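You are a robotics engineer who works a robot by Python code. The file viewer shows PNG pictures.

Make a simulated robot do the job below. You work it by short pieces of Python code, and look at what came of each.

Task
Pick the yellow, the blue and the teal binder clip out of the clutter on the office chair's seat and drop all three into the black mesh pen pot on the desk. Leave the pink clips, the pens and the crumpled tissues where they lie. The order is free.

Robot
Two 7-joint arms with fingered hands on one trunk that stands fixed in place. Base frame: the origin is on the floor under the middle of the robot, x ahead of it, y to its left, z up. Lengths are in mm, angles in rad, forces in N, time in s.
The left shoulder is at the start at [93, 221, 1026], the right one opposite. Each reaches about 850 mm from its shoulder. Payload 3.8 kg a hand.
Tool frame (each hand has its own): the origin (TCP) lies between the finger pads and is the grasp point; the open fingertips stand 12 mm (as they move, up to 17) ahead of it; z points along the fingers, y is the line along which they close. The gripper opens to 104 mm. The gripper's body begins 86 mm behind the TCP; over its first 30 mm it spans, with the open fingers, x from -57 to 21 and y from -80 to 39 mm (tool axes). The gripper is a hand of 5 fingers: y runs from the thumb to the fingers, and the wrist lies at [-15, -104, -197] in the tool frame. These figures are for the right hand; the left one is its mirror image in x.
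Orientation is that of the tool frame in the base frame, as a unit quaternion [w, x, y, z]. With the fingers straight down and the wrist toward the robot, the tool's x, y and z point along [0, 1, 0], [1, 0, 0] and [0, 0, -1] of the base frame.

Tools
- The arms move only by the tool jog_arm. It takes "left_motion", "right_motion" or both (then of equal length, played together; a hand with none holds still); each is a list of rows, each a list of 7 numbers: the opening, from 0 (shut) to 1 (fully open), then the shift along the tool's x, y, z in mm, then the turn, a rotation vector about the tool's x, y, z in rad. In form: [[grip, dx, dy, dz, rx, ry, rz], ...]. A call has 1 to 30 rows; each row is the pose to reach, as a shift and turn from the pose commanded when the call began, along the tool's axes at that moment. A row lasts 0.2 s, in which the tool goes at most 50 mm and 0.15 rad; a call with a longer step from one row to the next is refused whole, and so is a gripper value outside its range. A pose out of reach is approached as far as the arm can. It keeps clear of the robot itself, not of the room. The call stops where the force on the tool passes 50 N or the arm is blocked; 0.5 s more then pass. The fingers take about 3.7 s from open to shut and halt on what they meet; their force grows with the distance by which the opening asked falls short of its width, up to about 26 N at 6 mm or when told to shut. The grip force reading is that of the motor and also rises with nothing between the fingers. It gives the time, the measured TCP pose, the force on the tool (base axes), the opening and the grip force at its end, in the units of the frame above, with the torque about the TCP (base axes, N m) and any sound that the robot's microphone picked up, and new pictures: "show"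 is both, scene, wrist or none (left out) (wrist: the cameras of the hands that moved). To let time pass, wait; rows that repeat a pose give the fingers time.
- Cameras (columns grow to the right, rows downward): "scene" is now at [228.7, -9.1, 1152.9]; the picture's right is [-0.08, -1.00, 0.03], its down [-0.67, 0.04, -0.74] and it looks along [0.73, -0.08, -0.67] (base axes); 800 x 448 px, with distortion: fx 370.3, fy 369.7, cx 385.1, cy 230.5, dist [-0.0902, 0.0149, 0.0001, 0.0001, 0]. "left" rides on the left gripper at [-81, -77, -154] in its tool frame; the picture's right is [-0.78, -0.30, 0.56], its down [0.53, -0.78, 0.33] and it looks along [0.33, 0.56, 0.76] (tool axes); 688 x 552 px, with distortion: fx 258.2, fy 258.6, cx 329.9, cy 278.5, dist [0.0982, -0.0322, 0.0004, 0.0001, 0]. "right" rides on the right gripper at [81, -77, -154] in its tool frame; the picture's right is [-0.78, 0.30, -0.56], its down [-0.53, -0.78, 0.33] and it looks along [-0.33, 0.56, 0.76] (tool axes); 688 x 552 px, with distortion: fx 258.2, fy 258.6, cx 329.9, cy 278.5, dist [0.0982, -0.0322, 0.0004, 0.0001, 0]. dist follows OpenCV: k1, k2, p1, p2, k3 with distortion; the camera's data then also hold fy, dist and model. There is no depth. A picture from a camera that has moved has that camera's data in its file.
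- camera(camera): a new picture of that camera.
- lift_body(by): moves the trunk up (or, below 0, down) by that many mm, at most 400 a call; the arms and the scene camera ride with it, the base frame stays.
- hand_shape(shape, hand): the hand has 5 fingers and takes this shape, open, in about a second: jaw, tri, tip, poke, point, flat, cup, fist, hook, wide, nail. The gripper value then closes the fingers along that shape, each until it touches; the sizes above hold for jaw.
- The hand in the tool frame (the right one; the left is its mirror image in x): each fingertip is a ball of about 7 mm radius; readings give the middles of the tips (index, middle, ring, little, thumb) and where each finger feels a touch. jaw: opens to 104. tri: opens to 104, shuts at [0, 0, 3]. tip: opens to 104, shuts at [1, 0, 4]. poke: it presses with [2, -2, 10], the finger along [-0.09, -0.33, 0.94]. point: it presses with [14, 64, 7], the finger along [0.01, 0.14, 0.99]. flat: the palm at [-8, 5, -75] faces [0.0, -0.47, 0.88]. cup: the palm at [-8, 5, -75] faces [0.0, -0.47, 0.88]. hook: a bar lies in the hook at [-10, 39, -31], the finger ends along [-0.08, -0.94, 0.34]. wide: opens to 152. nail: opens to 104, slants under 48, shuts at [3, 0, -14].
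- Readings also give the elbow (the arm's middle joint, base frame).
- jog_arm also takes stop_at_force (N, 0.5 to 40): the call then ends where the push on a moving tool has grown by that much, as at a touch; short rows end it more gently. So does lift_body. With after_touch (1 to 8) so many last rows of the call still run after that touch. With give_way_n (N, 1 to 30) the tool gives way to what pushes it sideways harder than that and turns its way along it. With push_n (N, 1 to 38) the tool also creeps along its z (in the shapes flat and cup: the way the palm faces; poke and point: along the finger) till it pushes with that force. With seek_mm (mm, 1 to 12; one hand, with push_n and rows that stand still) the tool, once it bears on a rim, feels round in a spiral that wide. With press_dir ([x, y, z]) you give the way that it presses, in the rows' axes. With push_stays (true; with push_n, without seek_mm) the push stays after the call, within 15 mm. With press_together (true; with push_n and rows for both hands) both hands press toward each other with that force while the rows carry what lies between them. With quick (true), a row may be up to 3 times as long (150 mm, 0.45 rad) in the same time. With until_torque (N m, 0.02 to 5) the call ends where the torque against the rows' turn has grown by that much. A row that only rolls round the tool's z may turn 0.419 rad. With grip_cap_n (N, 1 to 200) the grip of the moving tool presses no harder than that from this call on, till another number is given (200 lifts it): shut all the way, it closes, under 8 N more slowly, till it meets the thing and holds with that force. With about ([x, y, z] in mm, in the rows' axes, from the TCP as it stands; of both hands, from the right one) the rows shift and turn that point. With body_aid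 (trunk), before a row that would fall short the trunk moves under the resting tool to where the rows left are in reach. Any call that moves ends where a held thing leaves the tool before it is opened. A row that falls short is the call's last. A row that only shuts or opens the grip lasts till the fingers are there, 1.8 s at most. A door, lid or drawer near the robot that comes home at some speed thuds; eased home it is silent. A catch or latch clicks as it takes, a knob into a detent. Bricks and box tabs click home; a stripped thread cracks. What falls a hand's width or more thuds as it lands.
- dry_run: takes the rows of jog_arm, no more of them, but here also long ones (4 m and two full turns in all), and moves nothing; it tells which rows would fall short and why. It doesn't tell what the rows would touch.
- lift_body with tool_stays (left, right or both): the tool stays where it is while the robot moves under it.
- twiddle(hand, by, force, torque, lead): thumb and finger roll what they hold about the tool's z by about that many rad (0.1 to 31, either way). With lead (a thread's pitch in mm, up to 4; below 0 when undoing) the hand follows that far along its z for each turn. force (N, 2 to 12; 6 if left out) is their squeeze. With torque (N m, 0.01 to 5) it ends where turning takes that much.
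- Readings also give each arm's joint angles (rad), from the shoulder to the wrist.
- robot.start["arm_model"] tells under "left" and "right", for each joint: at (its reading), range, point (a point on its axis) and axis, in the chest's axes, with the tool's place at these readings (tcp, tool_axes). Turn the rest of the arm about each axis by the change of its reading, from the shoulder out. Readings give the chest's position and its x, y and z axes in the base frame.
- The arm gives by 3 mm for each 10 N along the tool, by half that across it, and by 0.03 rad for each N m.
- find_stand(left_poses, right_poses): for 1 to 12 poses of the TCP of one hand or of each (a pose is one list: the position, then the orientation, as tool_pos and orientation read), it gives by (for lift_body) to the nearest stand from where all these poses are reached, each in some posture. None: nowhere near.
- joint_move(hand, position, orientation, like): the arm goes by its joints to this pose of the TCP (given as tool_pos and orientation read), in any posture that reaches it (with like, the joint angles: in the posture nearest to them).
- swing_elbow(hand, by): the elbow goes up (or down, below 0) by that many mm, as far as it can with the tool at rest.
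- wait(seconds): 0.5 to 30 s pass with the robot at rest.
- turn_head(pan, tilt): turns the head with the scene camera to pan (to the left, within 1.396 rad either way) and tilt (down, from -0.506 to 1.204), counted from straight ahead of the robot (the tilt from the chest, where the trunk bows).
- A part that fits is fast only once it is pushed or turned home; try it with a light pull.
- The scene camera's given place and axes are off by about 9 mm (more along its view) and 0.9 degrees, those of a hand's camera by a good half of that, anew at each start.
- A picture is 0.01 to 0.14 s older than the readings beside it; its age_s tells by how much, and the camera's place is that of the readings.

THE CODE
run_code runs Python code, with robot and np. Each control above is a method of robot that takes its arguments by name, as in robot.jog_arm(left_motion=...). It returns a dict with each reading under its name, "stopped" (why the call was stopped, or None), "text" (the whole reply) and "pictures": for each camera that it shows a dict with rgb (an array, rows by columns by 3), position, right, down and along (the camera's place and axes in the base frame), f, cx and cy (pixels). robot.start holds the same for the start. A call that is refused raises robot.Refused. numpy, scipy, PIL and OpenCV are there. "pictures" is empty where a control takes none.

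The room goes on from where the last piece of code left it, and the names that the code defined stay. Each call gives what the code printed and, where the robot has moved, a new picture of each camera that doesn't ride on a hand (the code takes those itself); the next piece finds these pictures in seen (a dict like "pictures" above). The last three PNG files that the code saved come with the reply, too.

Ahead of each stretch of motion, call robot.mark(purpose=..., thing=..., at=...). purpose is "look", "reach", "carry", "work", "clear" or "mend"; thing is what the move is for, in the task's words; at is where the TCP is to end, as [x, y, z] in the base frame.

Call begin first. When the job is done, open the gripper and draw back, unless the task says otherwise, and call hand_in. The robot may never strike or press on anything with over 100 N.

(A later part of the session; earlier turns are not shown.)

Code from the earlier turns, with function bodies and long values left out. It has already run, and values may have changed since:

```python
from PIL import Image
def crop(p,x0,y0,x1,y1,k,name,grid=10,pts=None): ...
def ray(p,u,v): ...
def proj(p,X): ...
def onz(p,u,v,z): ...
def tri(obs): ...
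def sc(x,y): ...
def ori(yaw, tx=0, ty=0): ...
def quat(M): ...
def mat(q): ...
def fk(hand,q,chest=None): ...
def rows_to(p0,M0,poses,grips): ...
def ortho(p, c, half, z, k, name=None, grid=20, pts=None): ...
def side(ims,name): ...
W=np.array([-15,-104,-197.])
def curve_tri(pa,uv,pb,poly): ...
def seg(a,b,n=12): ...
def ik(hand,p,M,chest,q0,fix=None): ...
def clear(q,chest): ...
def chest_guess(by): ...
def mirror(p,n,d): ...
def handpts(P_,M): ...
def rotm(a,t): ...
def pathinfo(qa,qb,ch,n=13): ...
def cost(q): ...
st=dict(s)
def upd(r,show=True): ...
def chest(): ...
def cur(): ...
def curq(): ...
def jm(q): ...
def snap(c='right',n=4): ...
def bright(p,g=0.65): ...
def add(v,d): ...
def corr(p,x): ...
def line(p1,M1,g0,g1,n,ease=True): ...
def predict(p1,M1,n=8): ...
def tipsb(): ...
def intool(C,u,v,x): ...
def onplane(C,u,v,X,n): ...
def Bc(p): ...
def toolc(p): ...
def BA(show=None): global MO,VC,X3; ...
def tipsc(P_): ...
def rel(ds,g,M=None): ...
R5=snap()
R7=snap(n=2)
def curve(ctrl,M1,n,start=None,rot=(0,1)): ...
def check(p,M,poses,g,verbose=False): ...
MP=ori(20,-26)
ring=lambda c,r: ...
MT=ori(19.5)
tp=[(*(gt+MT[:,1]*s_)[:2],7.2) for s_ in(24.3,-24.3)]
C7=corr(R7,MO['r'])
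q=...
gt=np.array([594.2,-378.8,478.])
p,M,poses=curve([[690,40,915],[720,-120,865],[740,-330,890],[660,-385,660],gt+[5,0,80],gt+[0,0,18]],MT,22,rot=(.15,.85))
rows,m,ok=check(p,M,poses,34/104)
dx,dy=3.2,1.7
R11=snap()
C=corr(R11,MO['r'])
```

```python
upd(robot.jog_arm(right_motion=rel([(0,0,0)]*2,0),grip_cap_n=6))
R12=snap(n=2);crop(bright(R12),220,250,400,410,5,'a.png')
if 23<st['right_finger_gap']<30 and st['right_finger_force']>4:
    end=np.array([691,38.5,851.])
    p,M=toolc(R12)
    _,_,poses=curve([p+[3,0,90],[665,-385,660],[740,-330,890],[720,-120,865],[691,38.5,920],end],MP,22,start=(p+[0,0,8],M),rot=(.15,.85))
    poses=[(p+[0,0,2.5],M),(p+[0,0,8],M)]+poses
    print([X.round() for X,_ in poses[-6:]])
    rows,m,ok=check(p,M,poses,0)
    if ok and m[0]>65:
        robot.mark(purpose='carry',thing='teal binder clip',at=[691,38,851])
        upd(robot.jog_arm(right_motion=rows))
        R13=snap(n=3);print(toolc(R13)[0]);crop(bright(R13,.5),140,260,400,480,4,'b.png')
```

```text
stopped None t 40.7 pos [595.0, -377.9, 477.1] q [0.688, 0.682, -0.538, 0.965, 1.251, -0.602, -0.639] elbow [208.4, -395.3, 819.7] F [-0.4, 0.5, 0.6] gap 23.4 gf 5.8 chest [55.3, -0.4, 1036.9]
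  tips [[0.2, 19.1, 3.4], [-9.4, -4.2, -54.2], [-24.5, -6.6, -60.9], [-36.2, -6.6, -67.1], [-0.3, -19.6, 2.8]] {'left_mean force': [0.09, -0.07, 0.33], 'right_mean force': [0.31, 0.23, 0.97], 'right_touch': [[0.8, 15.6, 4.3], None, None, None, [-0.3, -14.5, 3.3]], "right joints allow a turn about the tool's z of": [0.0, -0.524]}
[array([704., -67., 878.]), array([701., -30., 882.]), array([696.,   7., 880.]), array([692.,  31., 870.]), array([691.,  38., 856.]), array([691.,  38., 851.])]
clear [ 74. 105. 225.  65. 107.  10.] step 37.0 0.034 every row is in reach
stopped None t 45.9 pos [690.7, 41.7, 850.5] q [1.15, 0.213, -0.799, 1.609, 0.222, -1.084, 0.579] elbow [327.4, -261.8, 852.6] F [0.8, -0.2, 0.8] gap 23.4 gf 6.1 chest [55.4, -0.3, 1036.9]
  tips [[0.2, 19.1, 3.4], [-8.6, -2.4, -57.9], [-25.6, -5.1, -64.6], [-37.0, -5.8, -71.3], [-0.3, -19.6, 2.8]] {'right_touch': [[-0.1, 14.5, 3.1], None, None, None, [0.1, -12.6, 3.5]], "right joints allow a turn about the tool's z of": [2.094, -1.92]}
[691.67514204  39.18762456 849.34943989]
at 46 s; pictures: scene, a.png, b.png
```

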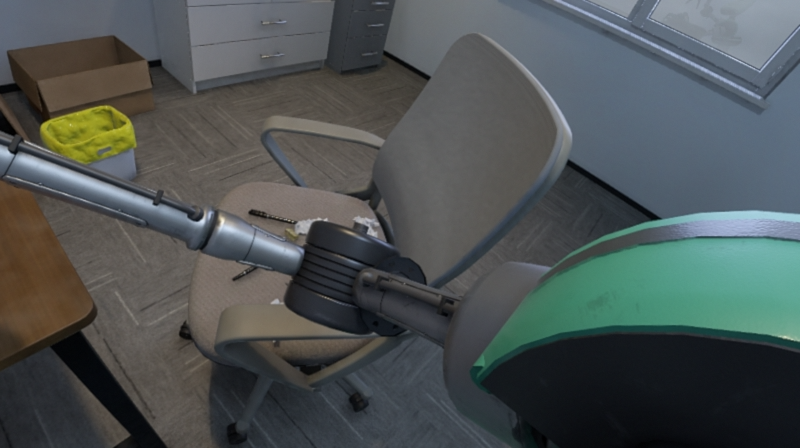

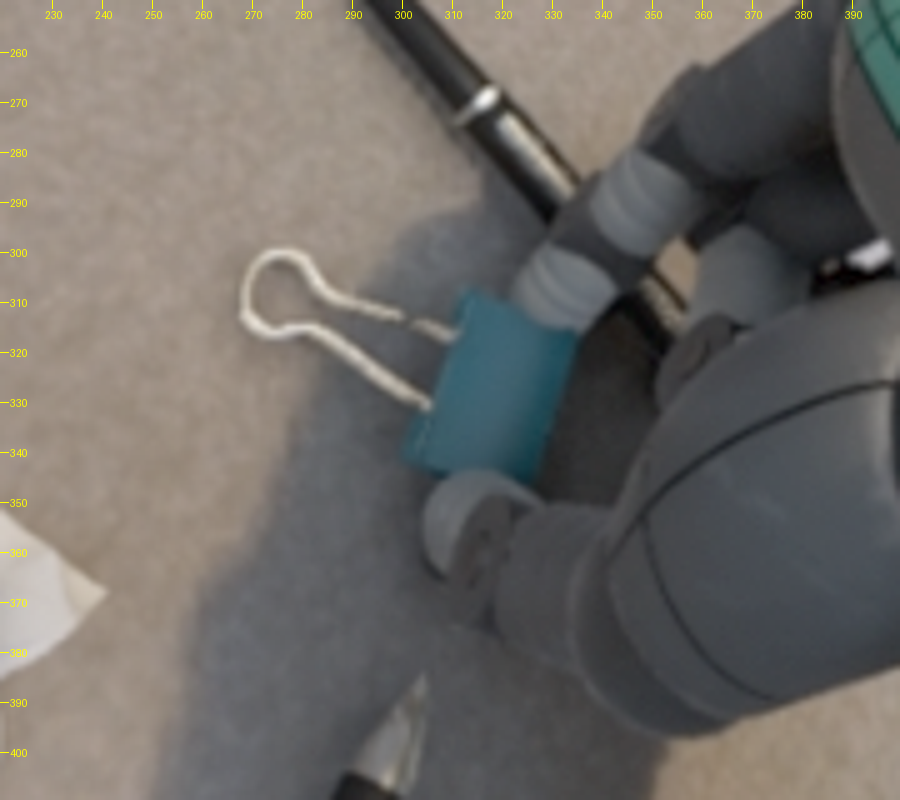

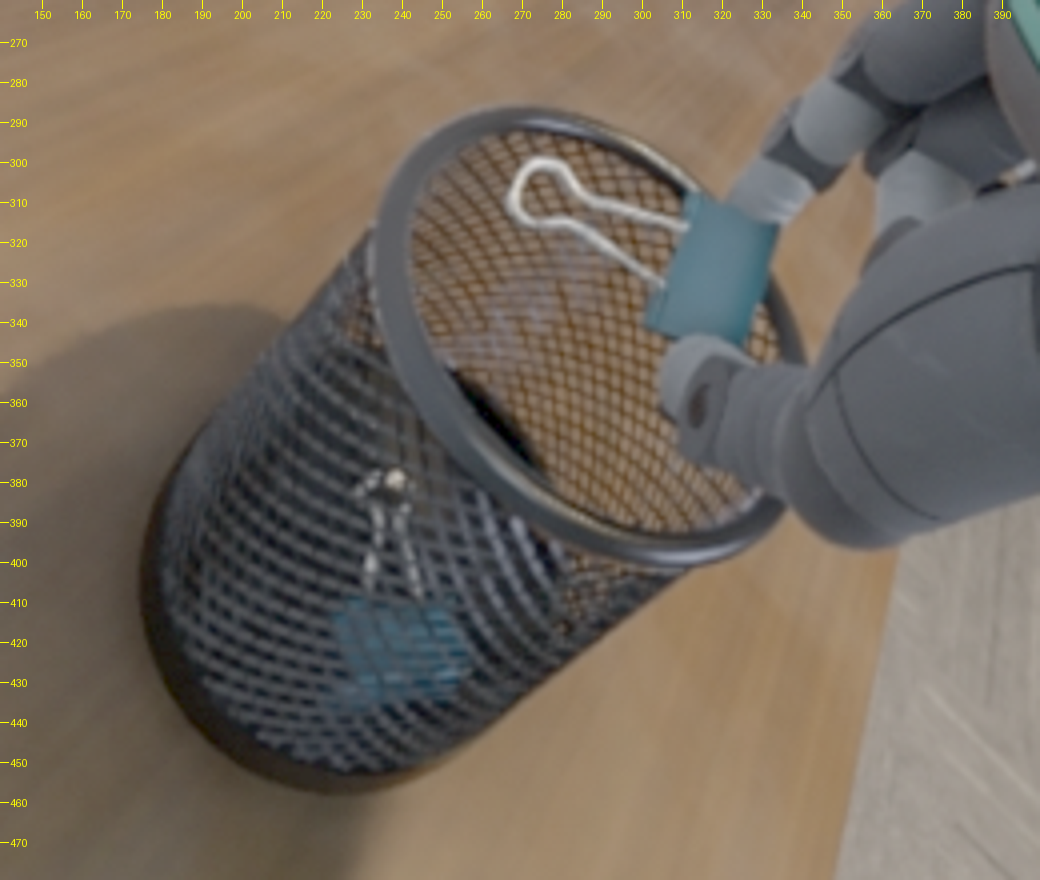

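```python
upd(robot.jog_arm(right_motion=rel([(0,0,0)]*2,40/104)))
R14=snap(n=3);crop(bright(R14,.5),140,260,400,480,4,'a.png')
Cs=[VC['R2'],VC['R3'],corr(R5,MO['r']),C7,VC['R1'],VC['L']]
side([ortho(bright(c),X3['yellow'],45,473,6,grid=10) for c in (Cs[0],Cs[2],Cs[4])],'b.png')
ims=[]
for c in (Cs[0],Cs[2],Cs[3]):
    u,v=proj(c,X3['yellow'])[0].astype(int);crop(bright(c),u-30,v-30,u+30,v+30,10,'t.png');ims.append(Image.open('t.png').copy())
import os;os.remove('t.png');side(ims,'c.png')
```

```text
stopped None t 47.8 pos [690.6, 41.5, 851.0] q [1.15, 0.215, -0.799, 1.609, 0.222, -1.084, 0.579] elbow [327.4, -261.8, 852.6] F [0.7, 0.0, 0.7] gap 38.7 gf 0.0 chest [55.3, -0.3, 1036.9]
  tips [[-0.1, 27.3, 4.2], [-9.1, -3.5, -47.3], [-25.8, -7.0, -55.3], [-36.0, -8.4, -63.0], [0.0, -28.0, 2.5]] {'left_mean force': [-0.15, 0.14, -0.06], 'right_mean force': [0.14, 0.07, -0.11], "right joints allow a turn about the tool's z of": [2.094, -1.92]}
at 48 s; pictures: scene, a.png, b.png, c.png
```

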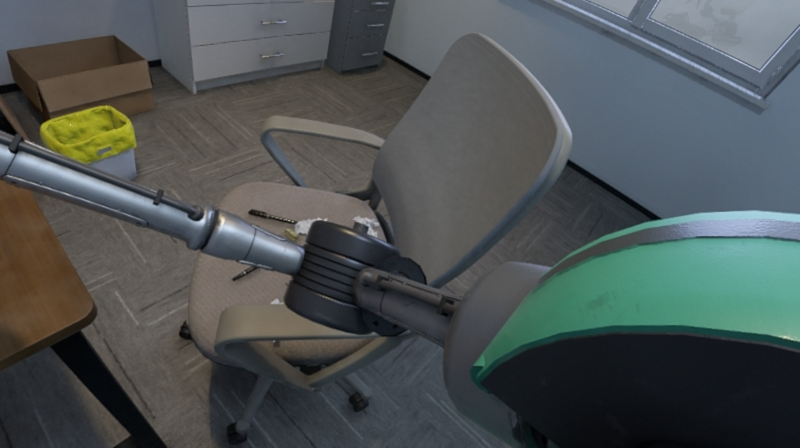

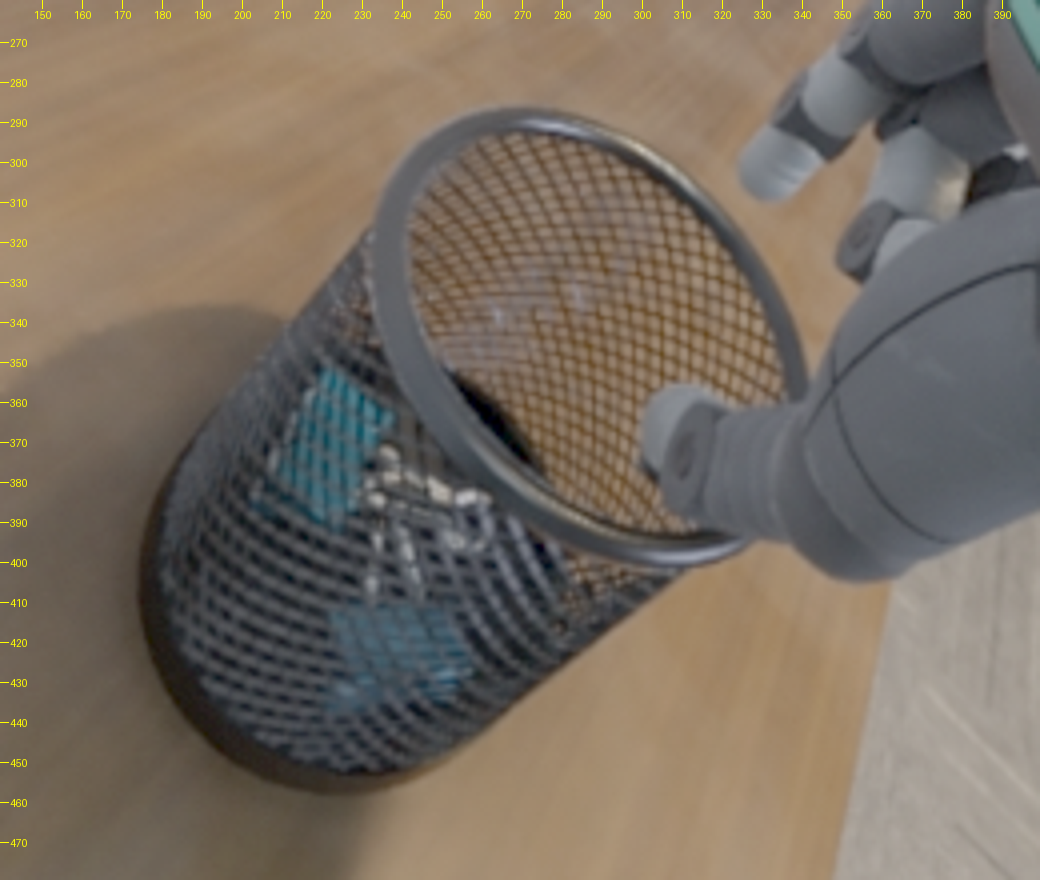

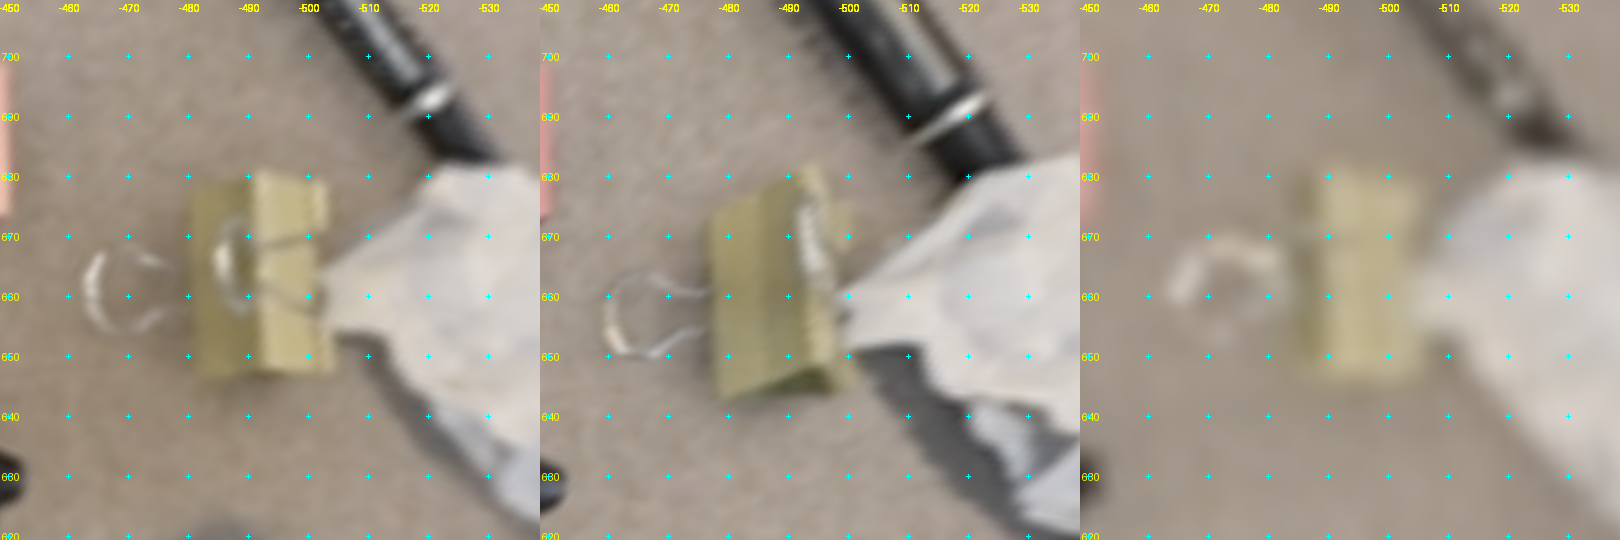

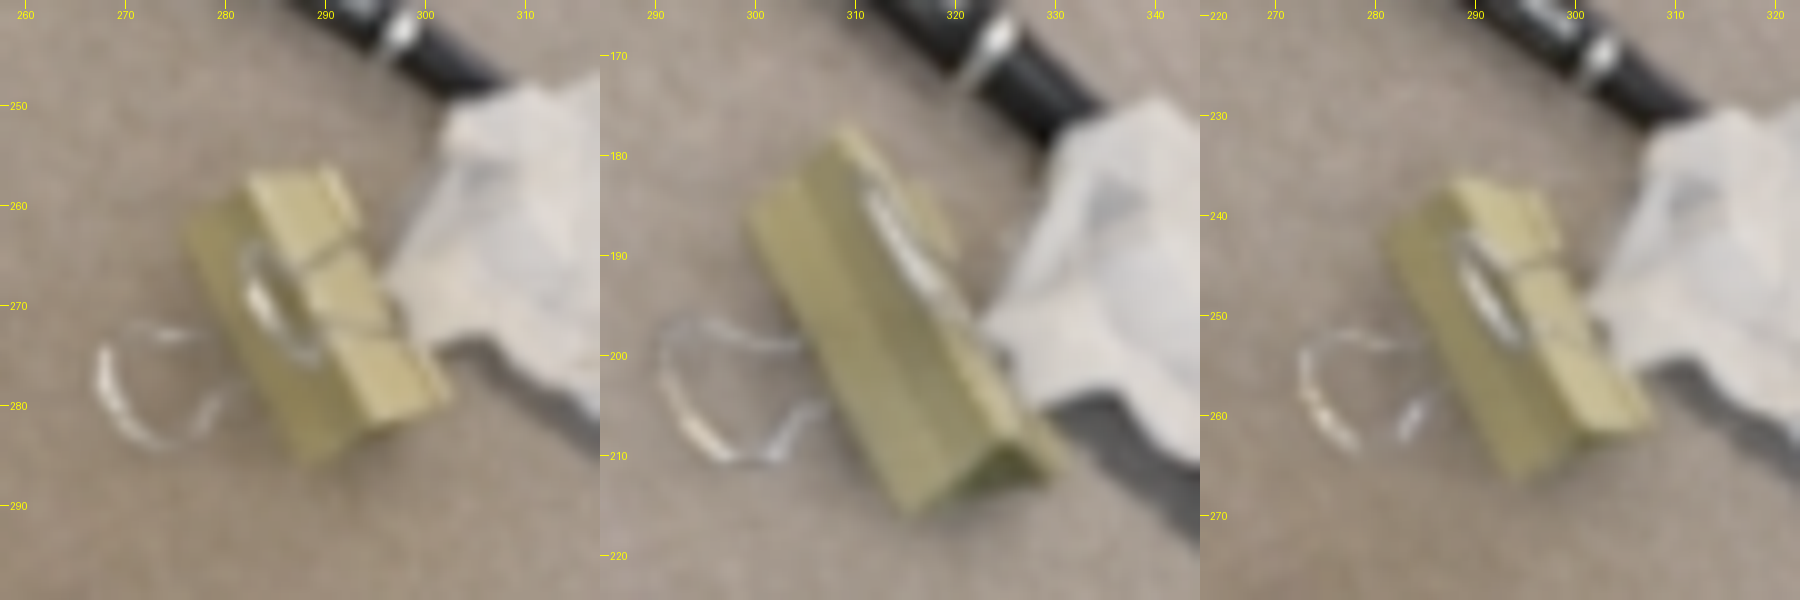

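```python
Y={'bb near':((288.5,286.5),(315.3,216.3),(294.5,266.5),(241.7,332.5)),'bb far':((275.5,262),(299,185.3),(280.5,241.5),(242.5,321)),'top near':((294.5,282),(325,208),(301,261.5),(243,333.7)),'top far':((282,256.5),(309,176.5),(287.7,236),(244.5,320.5)),'mouth near':((302.7,279),(330.7,211.5),(308.5,260.5),(248,333.7)),'mouth far':((290.5,256),(317,182.5),(296,237.3),(249.7,322)),'up handle':((284,270.5),(314,188.5),(291,248)),'low handle':((268,279),(293.5,207),(275,260),(234.5,326)),'tissue':((296,267.5),(322,197),(301,249),(248.5,329)),'tissue2':((305,273),(335,203),(311,254))}
for k,v in Y.items():print(k,tri([(c,*uv) for c,uv in zip((Cs[0],Cs[2],Cs[3],Cs[4]),v)]))
p,M=toolc(R14);gy=np.array([664,-491,478.])
for tx,ty in [(0,0),(0,-15),(0,-25),(-5,-20),(-5,-25),(-8,-25)]:
    My=ori(2,tx,ty);w=gy+My@W
    print(tx,ty,w.round(),np.linalg.norm(w-[93,-221,1025]).round(),robot.dry_run(right_motion=rows_to(p,M,[([700,-200,850],ori(10,-15)),(gy+[0,0,100],My),(gy-[0,0,6],My)],[.4]*3))['text'].split('\n')[0])
```

```text
bb near (array([ 647.8, -490. ,  461. ]), [1.0, 0.2, 0.7, 1.1])
bb far (array([ 679.6, -484.3,  465.5]), [0.2, 0.5, 0.6, 1.2])
top near (array([ 646.3, -490.6,  476.5]), [1.7, 0.9, 0.6, 3.1])
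top far (array([ 679.1, -486.6,  479.8]), [1.1, 1.1, 0.8, 1.3])
mouth near (array([ 648.1, -508.1,  466.1]), [0.7, 0.7, 0.8, 0.6])
mouth far (array([ 679.9, -504.9,  468.6]), [0.5, 1.0, 1.1, 1.7])
up handle (array([ 662.4, -479.3,  485.6]), [0.9, 0.5, 0.4])
low handle (array([ 661.4, -467.4,  463.9]), [2.3, 2.4, 1.6, 2.0])
tissue (array([ 663.8, -506. ,  466. ]), [1.5, 1.1, 0.4, 2.4])
tissue2 (array([ 653.7, -512.4,  471.2]), [0.6, 0.2, 0.4])
0 0 [ 561. -510.  675.] 651.0 right hand would fall short: row 3 (row 3: the arm is stretched; short by 60.0 mm and 0.0 rad; the last pose is in reach with the trunk moved by -100.0 mm; with body_aid the robot looks for a place from which the rows are in reach)
0 -15 [ 559. -458.  672.] 631.0 right hand would fall short: row 3 (row 3: the arm is stretched; short by 16.0 mm and 0.0 rad; the last pose is in reach with the trunk moved by -100.0 mm; with body_aid the robot looks for a place from which the rows are in reach)
0 -25 [ 558. -425.  663.] 623.0 every row is in reach
-5 -20 [ 542. -445.  659.] 621.0 every row is in reach
-5 -25 [ 541. -430.  654.] 618.0 every row is in reach
-8 -25 [ 531. -433.  648.] 616.0 every row is in reach
at 48 s; pictures: scene
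```

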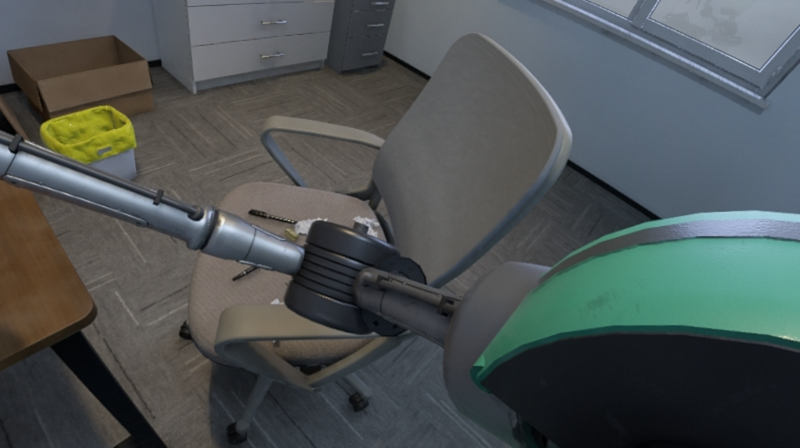

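```python
MY=ori(2.5,-1,-28);gy=np.array([663.7,-491,478.])
print(MY.round(3))
p,M,poses=curve([[691,39,915],[720,-120,865],[745,-380,890],[710,-480,660],gy+[7,1,80],gy+[2,1,22]],MY,24,rot=(.15,.85))
rows,m,ok=check(p,M,poses,40/104)
_,m2,ok2=check(p,M,poses+[(gy+[2,1,5],MY),(gy+[2,1,-6],MY)],40/104)
if ok and ok2 and m[0]>70:
    robot.mark(purpose='reach',thing='yellow binder clip',at=[664,-491,478])
    upd(robot.jog_arm(right_motion=rows))
    R15=snap();print(toolc(R15)[0],clear(curq(),chest()),st['left_tool_pos'],st['left_elbow'])
    C=corr(R15,MO['r'])
    crop(bright(R15),220,250,400,410,6,'a.png',pts=proj(C,tipsc(R15)))
    ortho(bright(C),X3['yellow'],45,473,9,'b.png',grid=10,pts=[(*t[:2],7.2) for t in tipsc(R15)]);print(tipsc(R15))
```

```text
[[-0.039  0.999  0.038]
 [ 0.882  0.052 -0.468]
 [-0.469  0.015 -0.883]]
clear [109. 129. 197. 146. 105.  12.] step 36.0 0.053 every row is in reach
clear [109. 116. 197. 146. 105.  12.] step 36.0 0.053 every row is in reach
stopped None t 53.3 pos [664.3, -489.2, 500.9] q [0.951, 0.555, -0.691, 0.63, 0.257, -0.452, 0.15] elbow [266.0, -357.1, 835.0] F [0.6, 0.3, 0.8] gap 38.7 gf 0.0 chest [54.8, 1.0, 1037.5]
  tips [[-0.1, 27.3, 4.2], [-9.4, -3.4, -46.9], [-24.9, -7.5, -55.3], [-36.1, -8.1, -62.1], [0.0, -28.0, 2.5]] {"right joints allow a turn about the tool's z of": [0.698, 0.0]}
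[ 663.75089566 -489.7989231   501.80048868] {'elbow': [268.0, -358.0, 836.0], 'arm': 127, 'back': 132, 'cam': 143} [531.0, -29.5, 1093.2] [375.5, 246.7, 1095.9]
[[ 691.17168068 -490.3644322   498.52623332]
 [ 635.89094461 -492.50342452  499.20071949]]
at 53 s; pictures: scene, a.png, b.png
```

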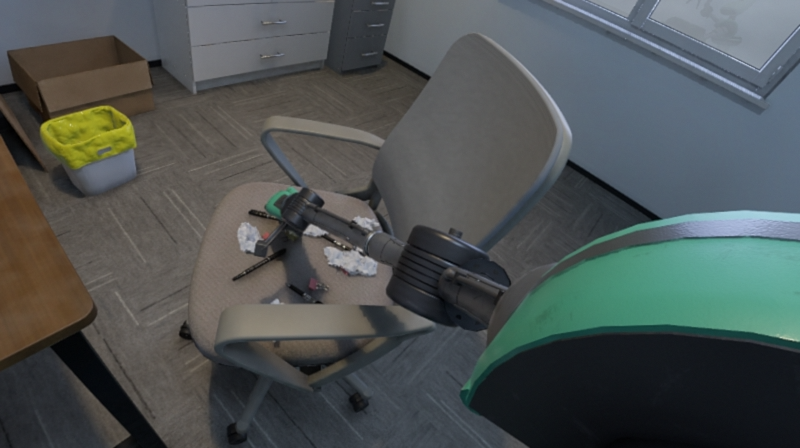

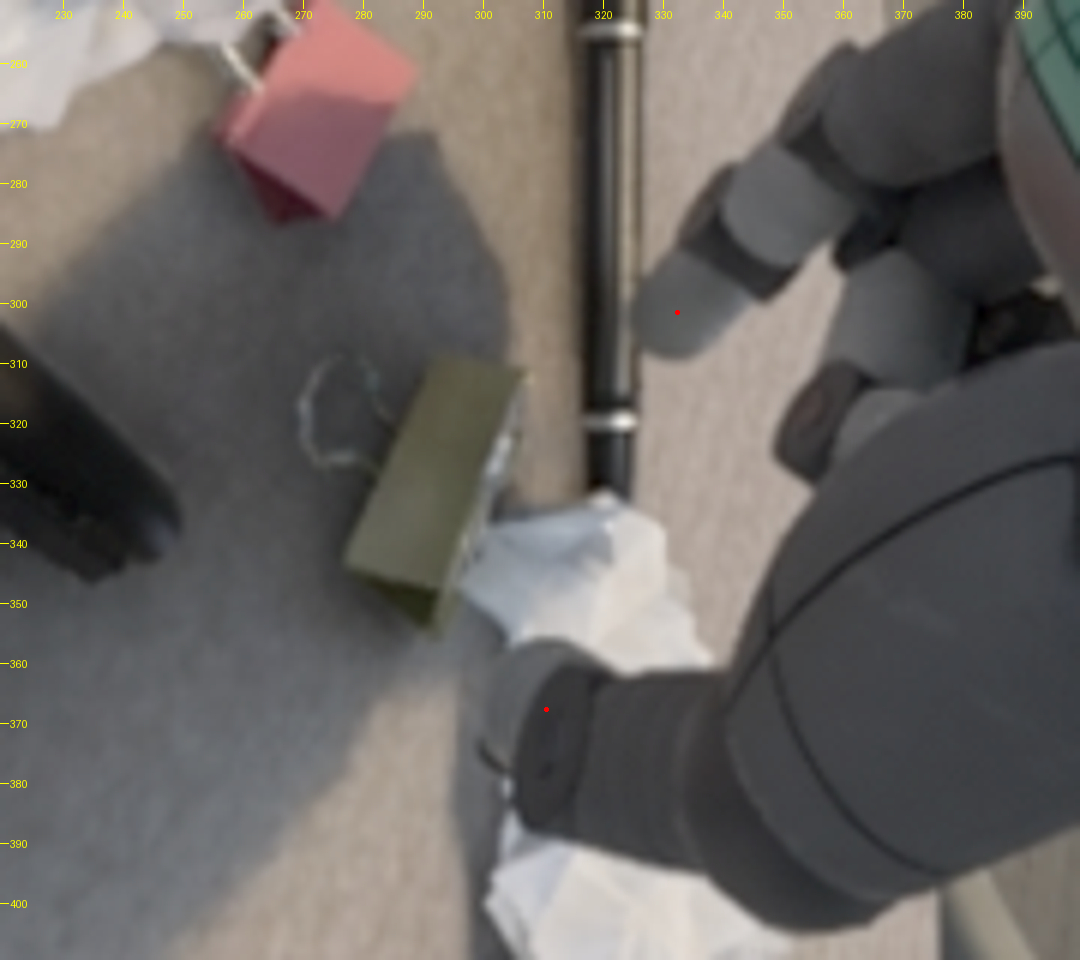

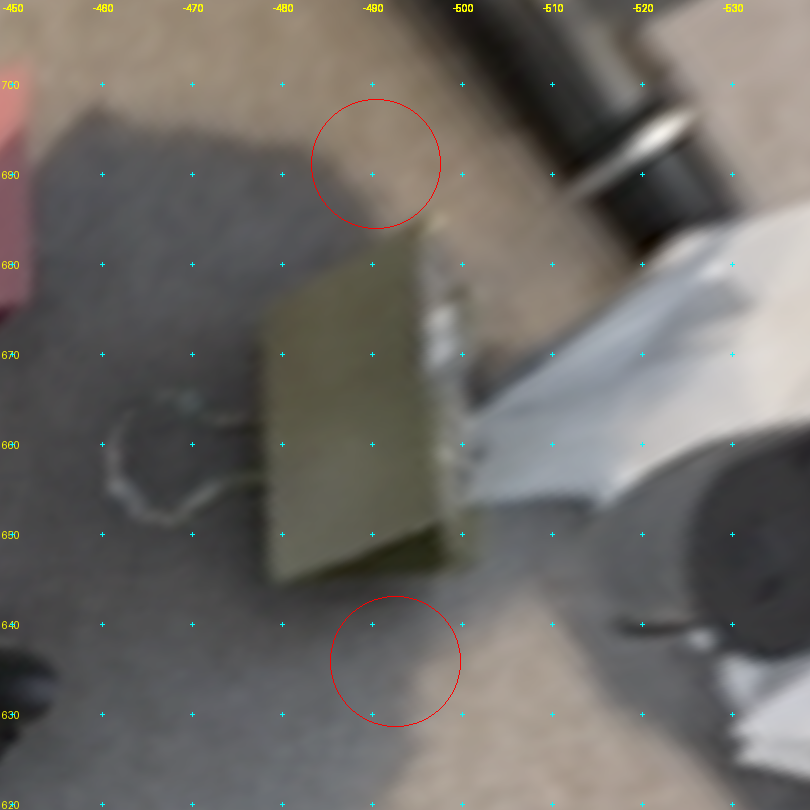

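```python
dx,dy=-.6,-.3
upd(robot.jog_arm(right_motion=rel([(dx,dy,-z) for z in(3,7,11.5,15.5,18.5,21,23,24.5,25.5,26.5,27.5,28.5,29.5,30.5,31.5)],40/104,toolc(R15)[1]),stop_at_force=2))
R16=snap();print(toolc(R16)[0],st['right_torque'],tipsc(R16))
C=corr(R16,MO['r'])
crop(bright(R16),220,250,400,410,6,'a.png',pts=proj(C,tipsc(R16)))
ortho(bright(C),X3['yellow'],45,474,9,'b.png',grid=10,pts=[(*t[:2],7.2) for t in tipsc(R16)])
```

```text
stopped None t 55.8 pos [664.6, -488.3, 477.3] q [1.084, 0.442, -0.88, 0.297, 0.37, -0.276, 0.147] elbow [298.8, -325.3, 847.5] F [-0.4, -1.4, 1.8] gap 38.9 gf 0.0 chest [54.8, 1.3, 1037.3]
  tips [[-0.1, 27.3, 4.2], [-9.4, -3.4, -46.9], [-24.9, -7.5, -55.3], [-36.1, -8.1, -62.1], [-0.6, -28.1, 3.6]] {'right_touch': [None, None, None, None, [3.2, -30.6, 12.2]], 'right hand out of reach, approached as far as the arm can': 'row 10 (row 10: the arm is stretched; short by 3.0 mm and 0.0 rad)', "right joints allow a turn about the tool's z of": [0.0, 0.0]}
[ 665.44157549 -489.08618585  477.19528088] [0.0, 0.06, 0.01] [[ 692.86368344 -489.59813963  473.92329387]
 [ 637.5566412  -492.89977445  473.90636284]]
at 56 s; pictures: scene, a.png, b.png
```

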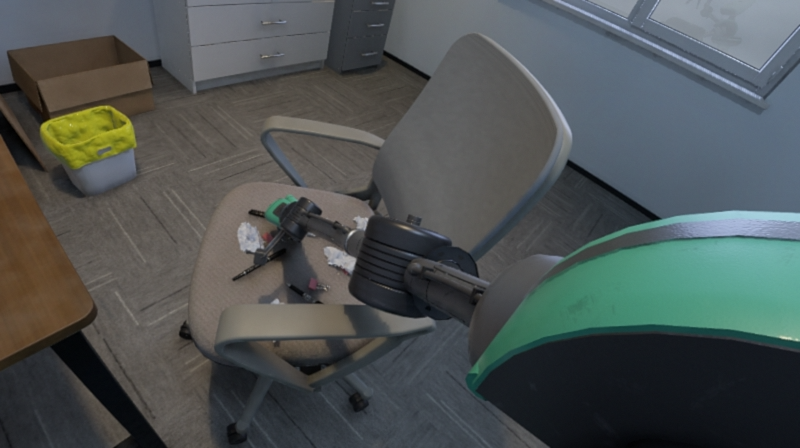

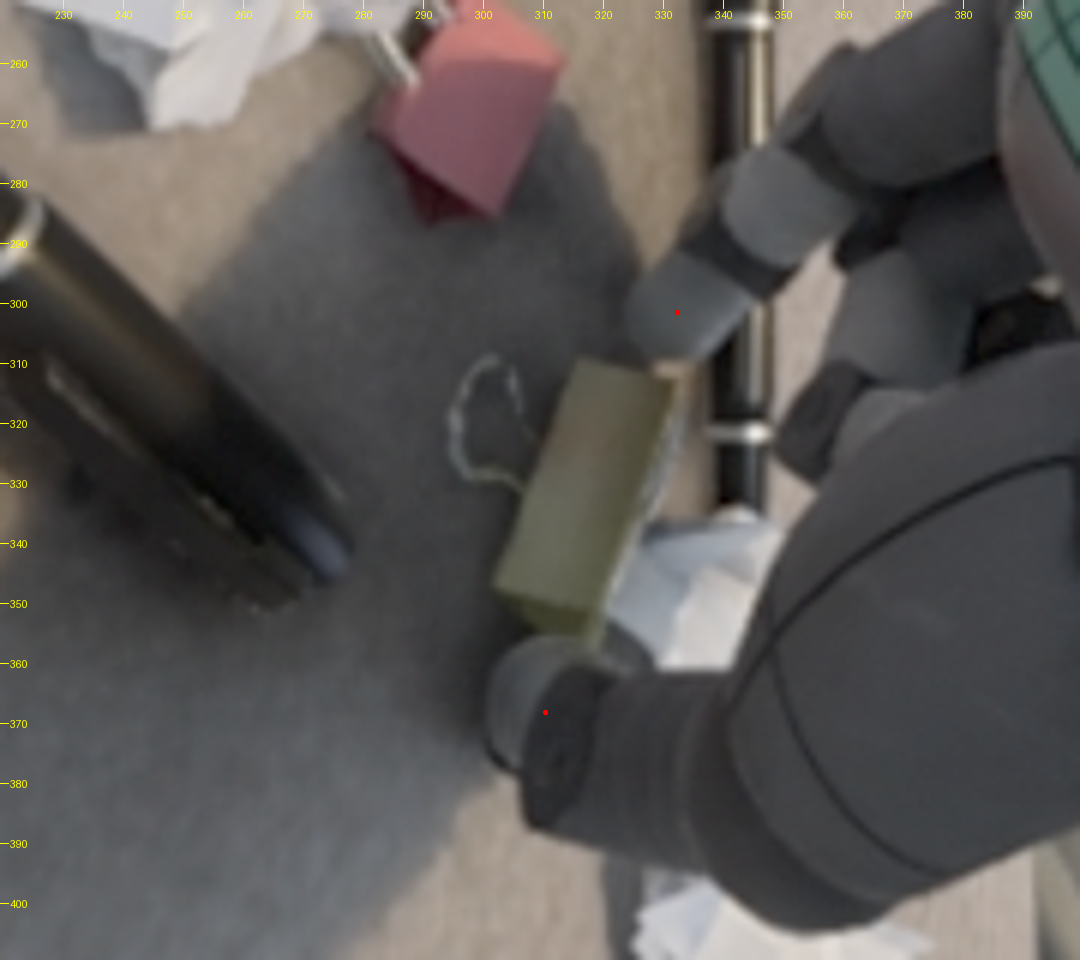

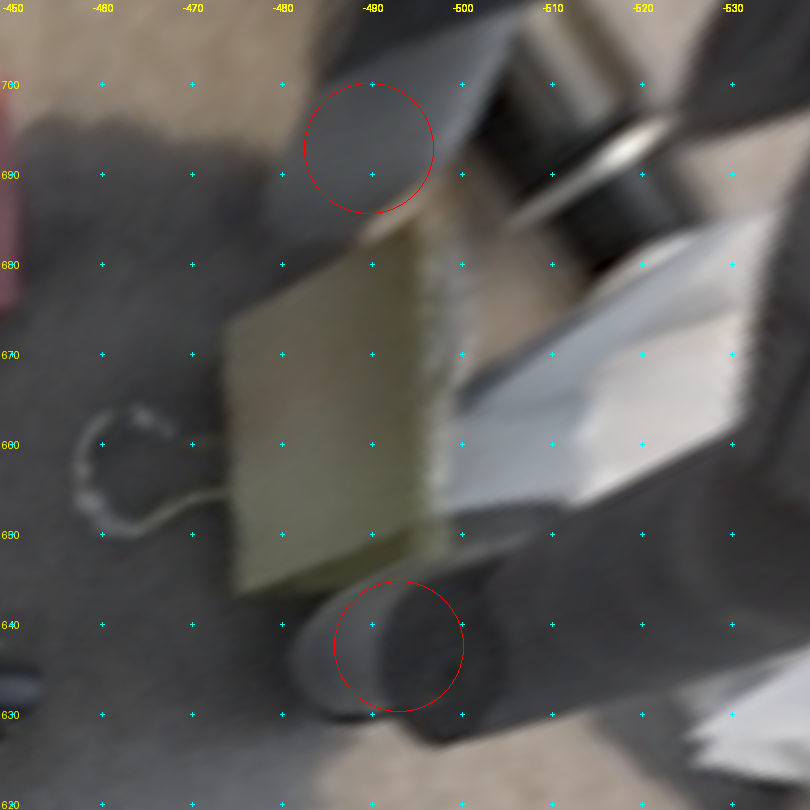

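```python
Mq=toolc(R16)[1]
upd(robot.jog_arm(right_motion=rel([(0,0,0)]*2,0),grip_cap_n=6))
R17=snap(n=2);crop(bright(R17),220,250,400,410,5,'a.png')
if 25<st['right_finger_gap']<35 and st['right_finger_force']>4:
    robot.mark(purpose='carry',thing='yellow binder clip',at=[688,50,852])
    upd(robot.jog_arm(right_motion=rel([(0,1,4),(0,3,10),(0,6,18),(1,9,29),(4,12,43),(8,15,58),(12,17,70)],0,Mq)))
    R18=snap(n=3);print(toolc(R18)[0]);crop(bright(R18),160,230,400,470,4,'b.png')
```

```text
stopped None t 57.2 pos [664.4, -488.3, 477.1] q [1.084, 0.442, -0.878, 0.297, 0.37, -0.276, 0.147] elbow [298.8, -325.3, 847.5] F [-0.3, 0.0, 1.9] gap 28.0 gf 3.1 chest [54.7, 1.1, 1037.3]
  tips [[0.3, 18.6, 4.3], [-8.3, -3.2, -52.1], [-25.5, -7.3, -60.0], [-36.3, -6.9, -66.5], [-1.1, -23.2, 3.3]] {'left_mean force': [0.21, -0.18, 0.13], 'right_mean force': [-0.41, 0.16, 2.03], 'right_touch': [[-0.5, 13.8, 2.9], None, None, None, [0.3, -20.2, 5.2]], "right joints allow a turn about the tool's z of": [0.0, 0.0]}
at 57 s; pictures: scene, a.png
```

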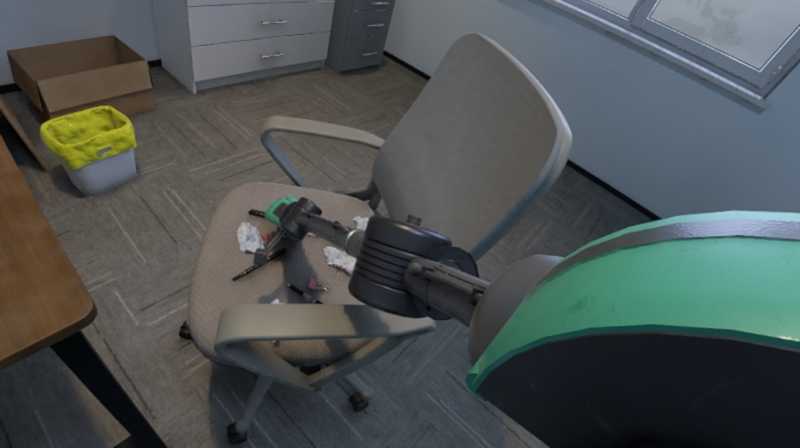

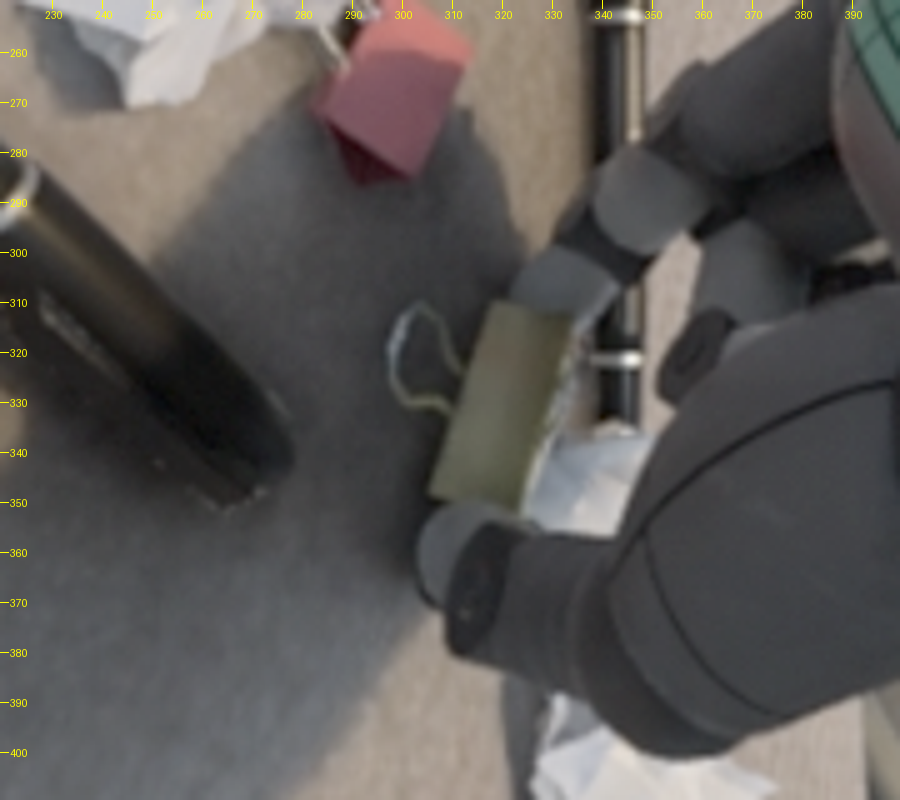

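```python
robot.mark(purpose='carry',thing='yellow binder clip',at=[688,50,852])
upd(robot.jog_arm(right_motion=rel([(0,.3,1.5),(0,1,4.5),(0,3,10),(0,6,18),(1,9,29),(4,12,43),(8,15,58),(12,17,70)],0,Mq)))
R18=snap(n=3);print(toolc(R18)[0]);crop(bright(R18),160,230,400,470,4,'b.png')
```

```text
stopped None t 59.3 pos [675.0, -470.3, 547.1] q [1.0, 0.696, -0.901, 0.885, 0.335, -0.616, 0.312] elbow [261.6, -392.2, 857.3] F [-0.2, 0.8, 0.0] gap 27.9 gf 3.5 chest [54.9, 1.0, 1037.3]
  tips [[0.3, 18.6, 4.3], [-7.1, -3.0, -53.0], [-25.5, -7.3, -60.0], [-35.6, -6.1, -66.9], [-1.1, -23.2, 3.3]] {'right_touch': [[-0.8, 14.9, 2.8], None, None, None, [-1.1, -16.7, 1.1]], "right joints allow a turn about the tool's z of": [1.047, -0.524]}
[ 675.64014482 -471.19364689  547.20484385]
at 59 s; pictures: scene, b.png
```

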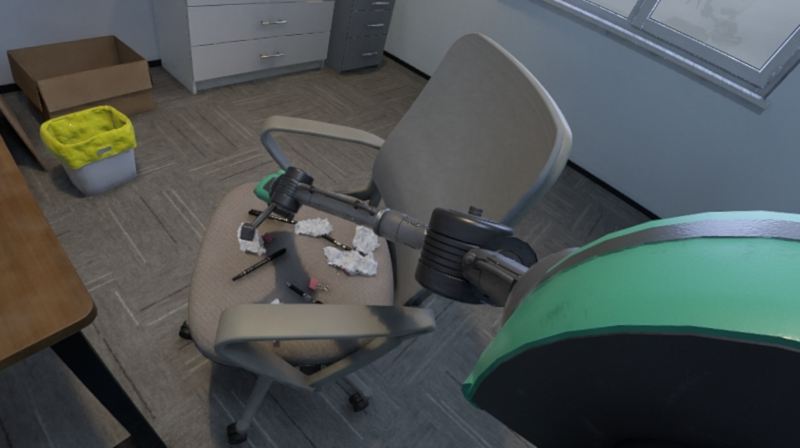

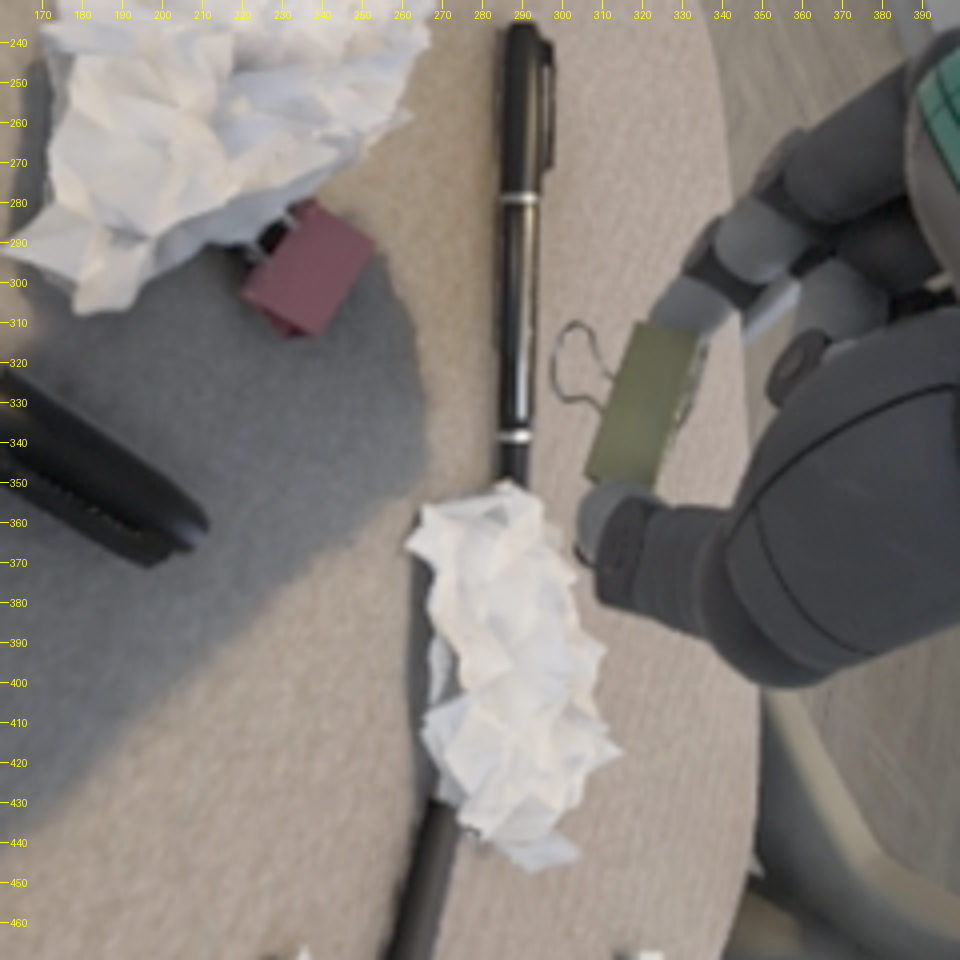

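```python
end=np.array([689,49,851.])
p,M,poses=curve([[705,-452,660],[745,-360,885],[720,-110,865],[689,49,920],end],MP,21,rot=(.05,.85))
print([X.round() for X,_ in poses[-6:]])
rows,m,ok=check(p,M,poses,0)
if ok and m[0]>90:
    upd(robot.jog_arm(right_motion=rows))
    R19=snap(n=3);print(toolc(R19)[0]);crop(bright(R19,.5),140,260,400,480,4,'b.png')
```

```text
[array([706., -63., 879.]), array([701., -24., 882.]), array([695.,  15., 881.]), array([691.,  40., 871.]), array([689.,  49., 857.]), array([689.,  49., 851.])]
clear [104. 162. 208. 141. 108.   9.] step 39.0 0.054 every row is in reach
stopped None t 63.9 pos [691.0, 52.0, 847.2] q [1.25, 0.26, -0.939, 1.583, 0.26, -1.058, 0.702] elbow [336.8, -274.4, 872.2] F [1.1, -0.9, -0.7] gap 27.6 gf 2.9 chest [54.7, 1.1, 1037.8]
  tips [[0.7, 18.9, 4.1], [-7.7, -3.3, -53.5], [-25.4, -5.1, -61.3], [-35.6, -6.1, -66.9], [-0.5, -22.6, 2.5]] {'right_touch': [[0.3, 15.2, 3.4], None, None, None, [-1.4, -17.0, 2.3]], "right joints allow a turn about the tool's z of": [1.92, -1.92]}
[690.18862251  51.16760847 848.04242365]
at 64 s; pictures: scene, b.png
```

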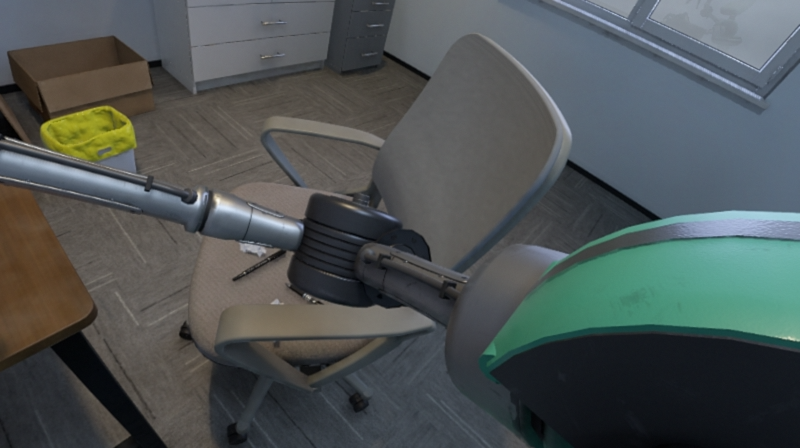

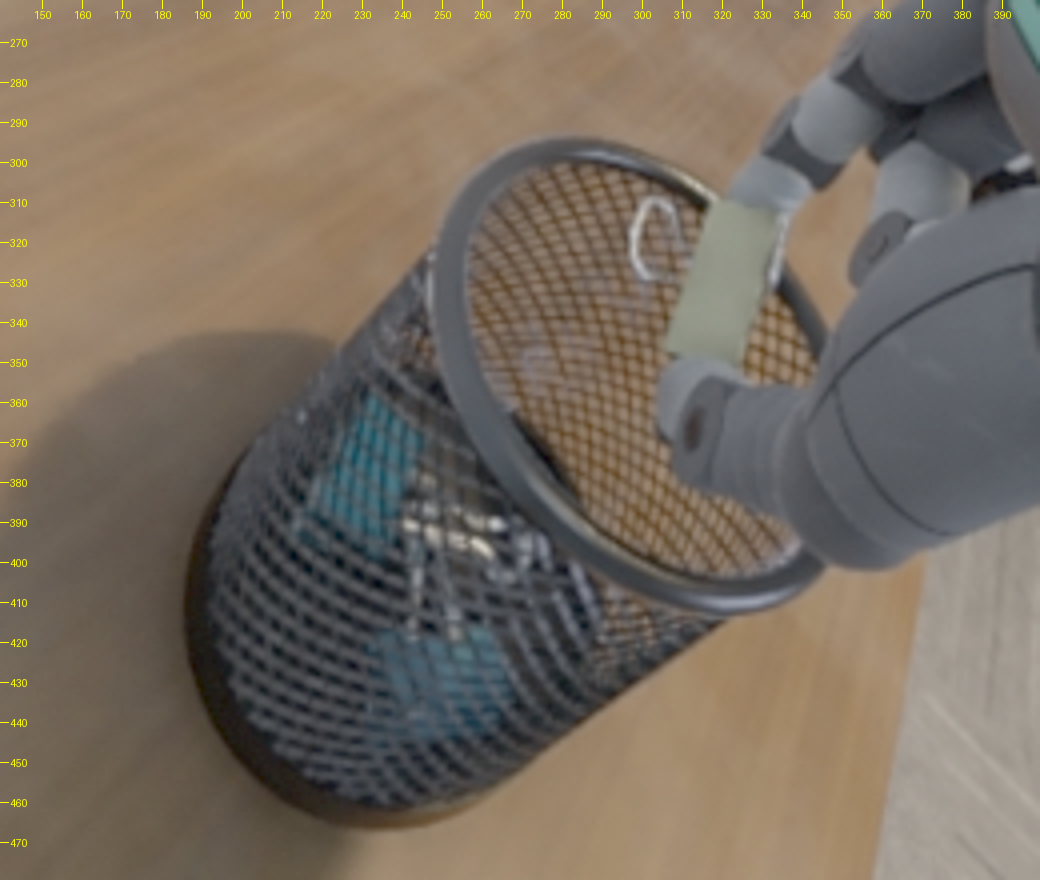

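```python
robot.mark(purpose='clear',thing='yellow binder clip',at=[665,-170,920])
upd(robot.jog_arm(right_motion=rel([(0,0,0)]*2,43/104)))
R20=snap(n=3);crop(bright(R20,.5),140,260,400,480,4,'a.png')
```

```text
stopped None t 65.5 pos [691.2, 51.8, 846.9] q [1.25, 0.26, -0.939, 1.581, 0.26, -1.058, 0.702] elbow [336.8, -274.4, 872.2] F [1.1, 0.3, 1.3] gap 42.7 gf 0.0 chest [54.6, 1.1, 1037.8]
  tips [[0.2, 29.1, 3.6], [-7.8, -3.6, -48.7], [-23.8, -7.0, -55.4], [-35.6, -8.7, -62.1], [-0.2, -30.1, 3.3]] {'left_mean force': [0.02, 0.1, -0.19], 'right_mean force': [0.16, -0.12, 0.04], "right joints allow a turn about the tool's z of": [1.92, -1.92]}
at 66 s; pictures: scene, a.png
```

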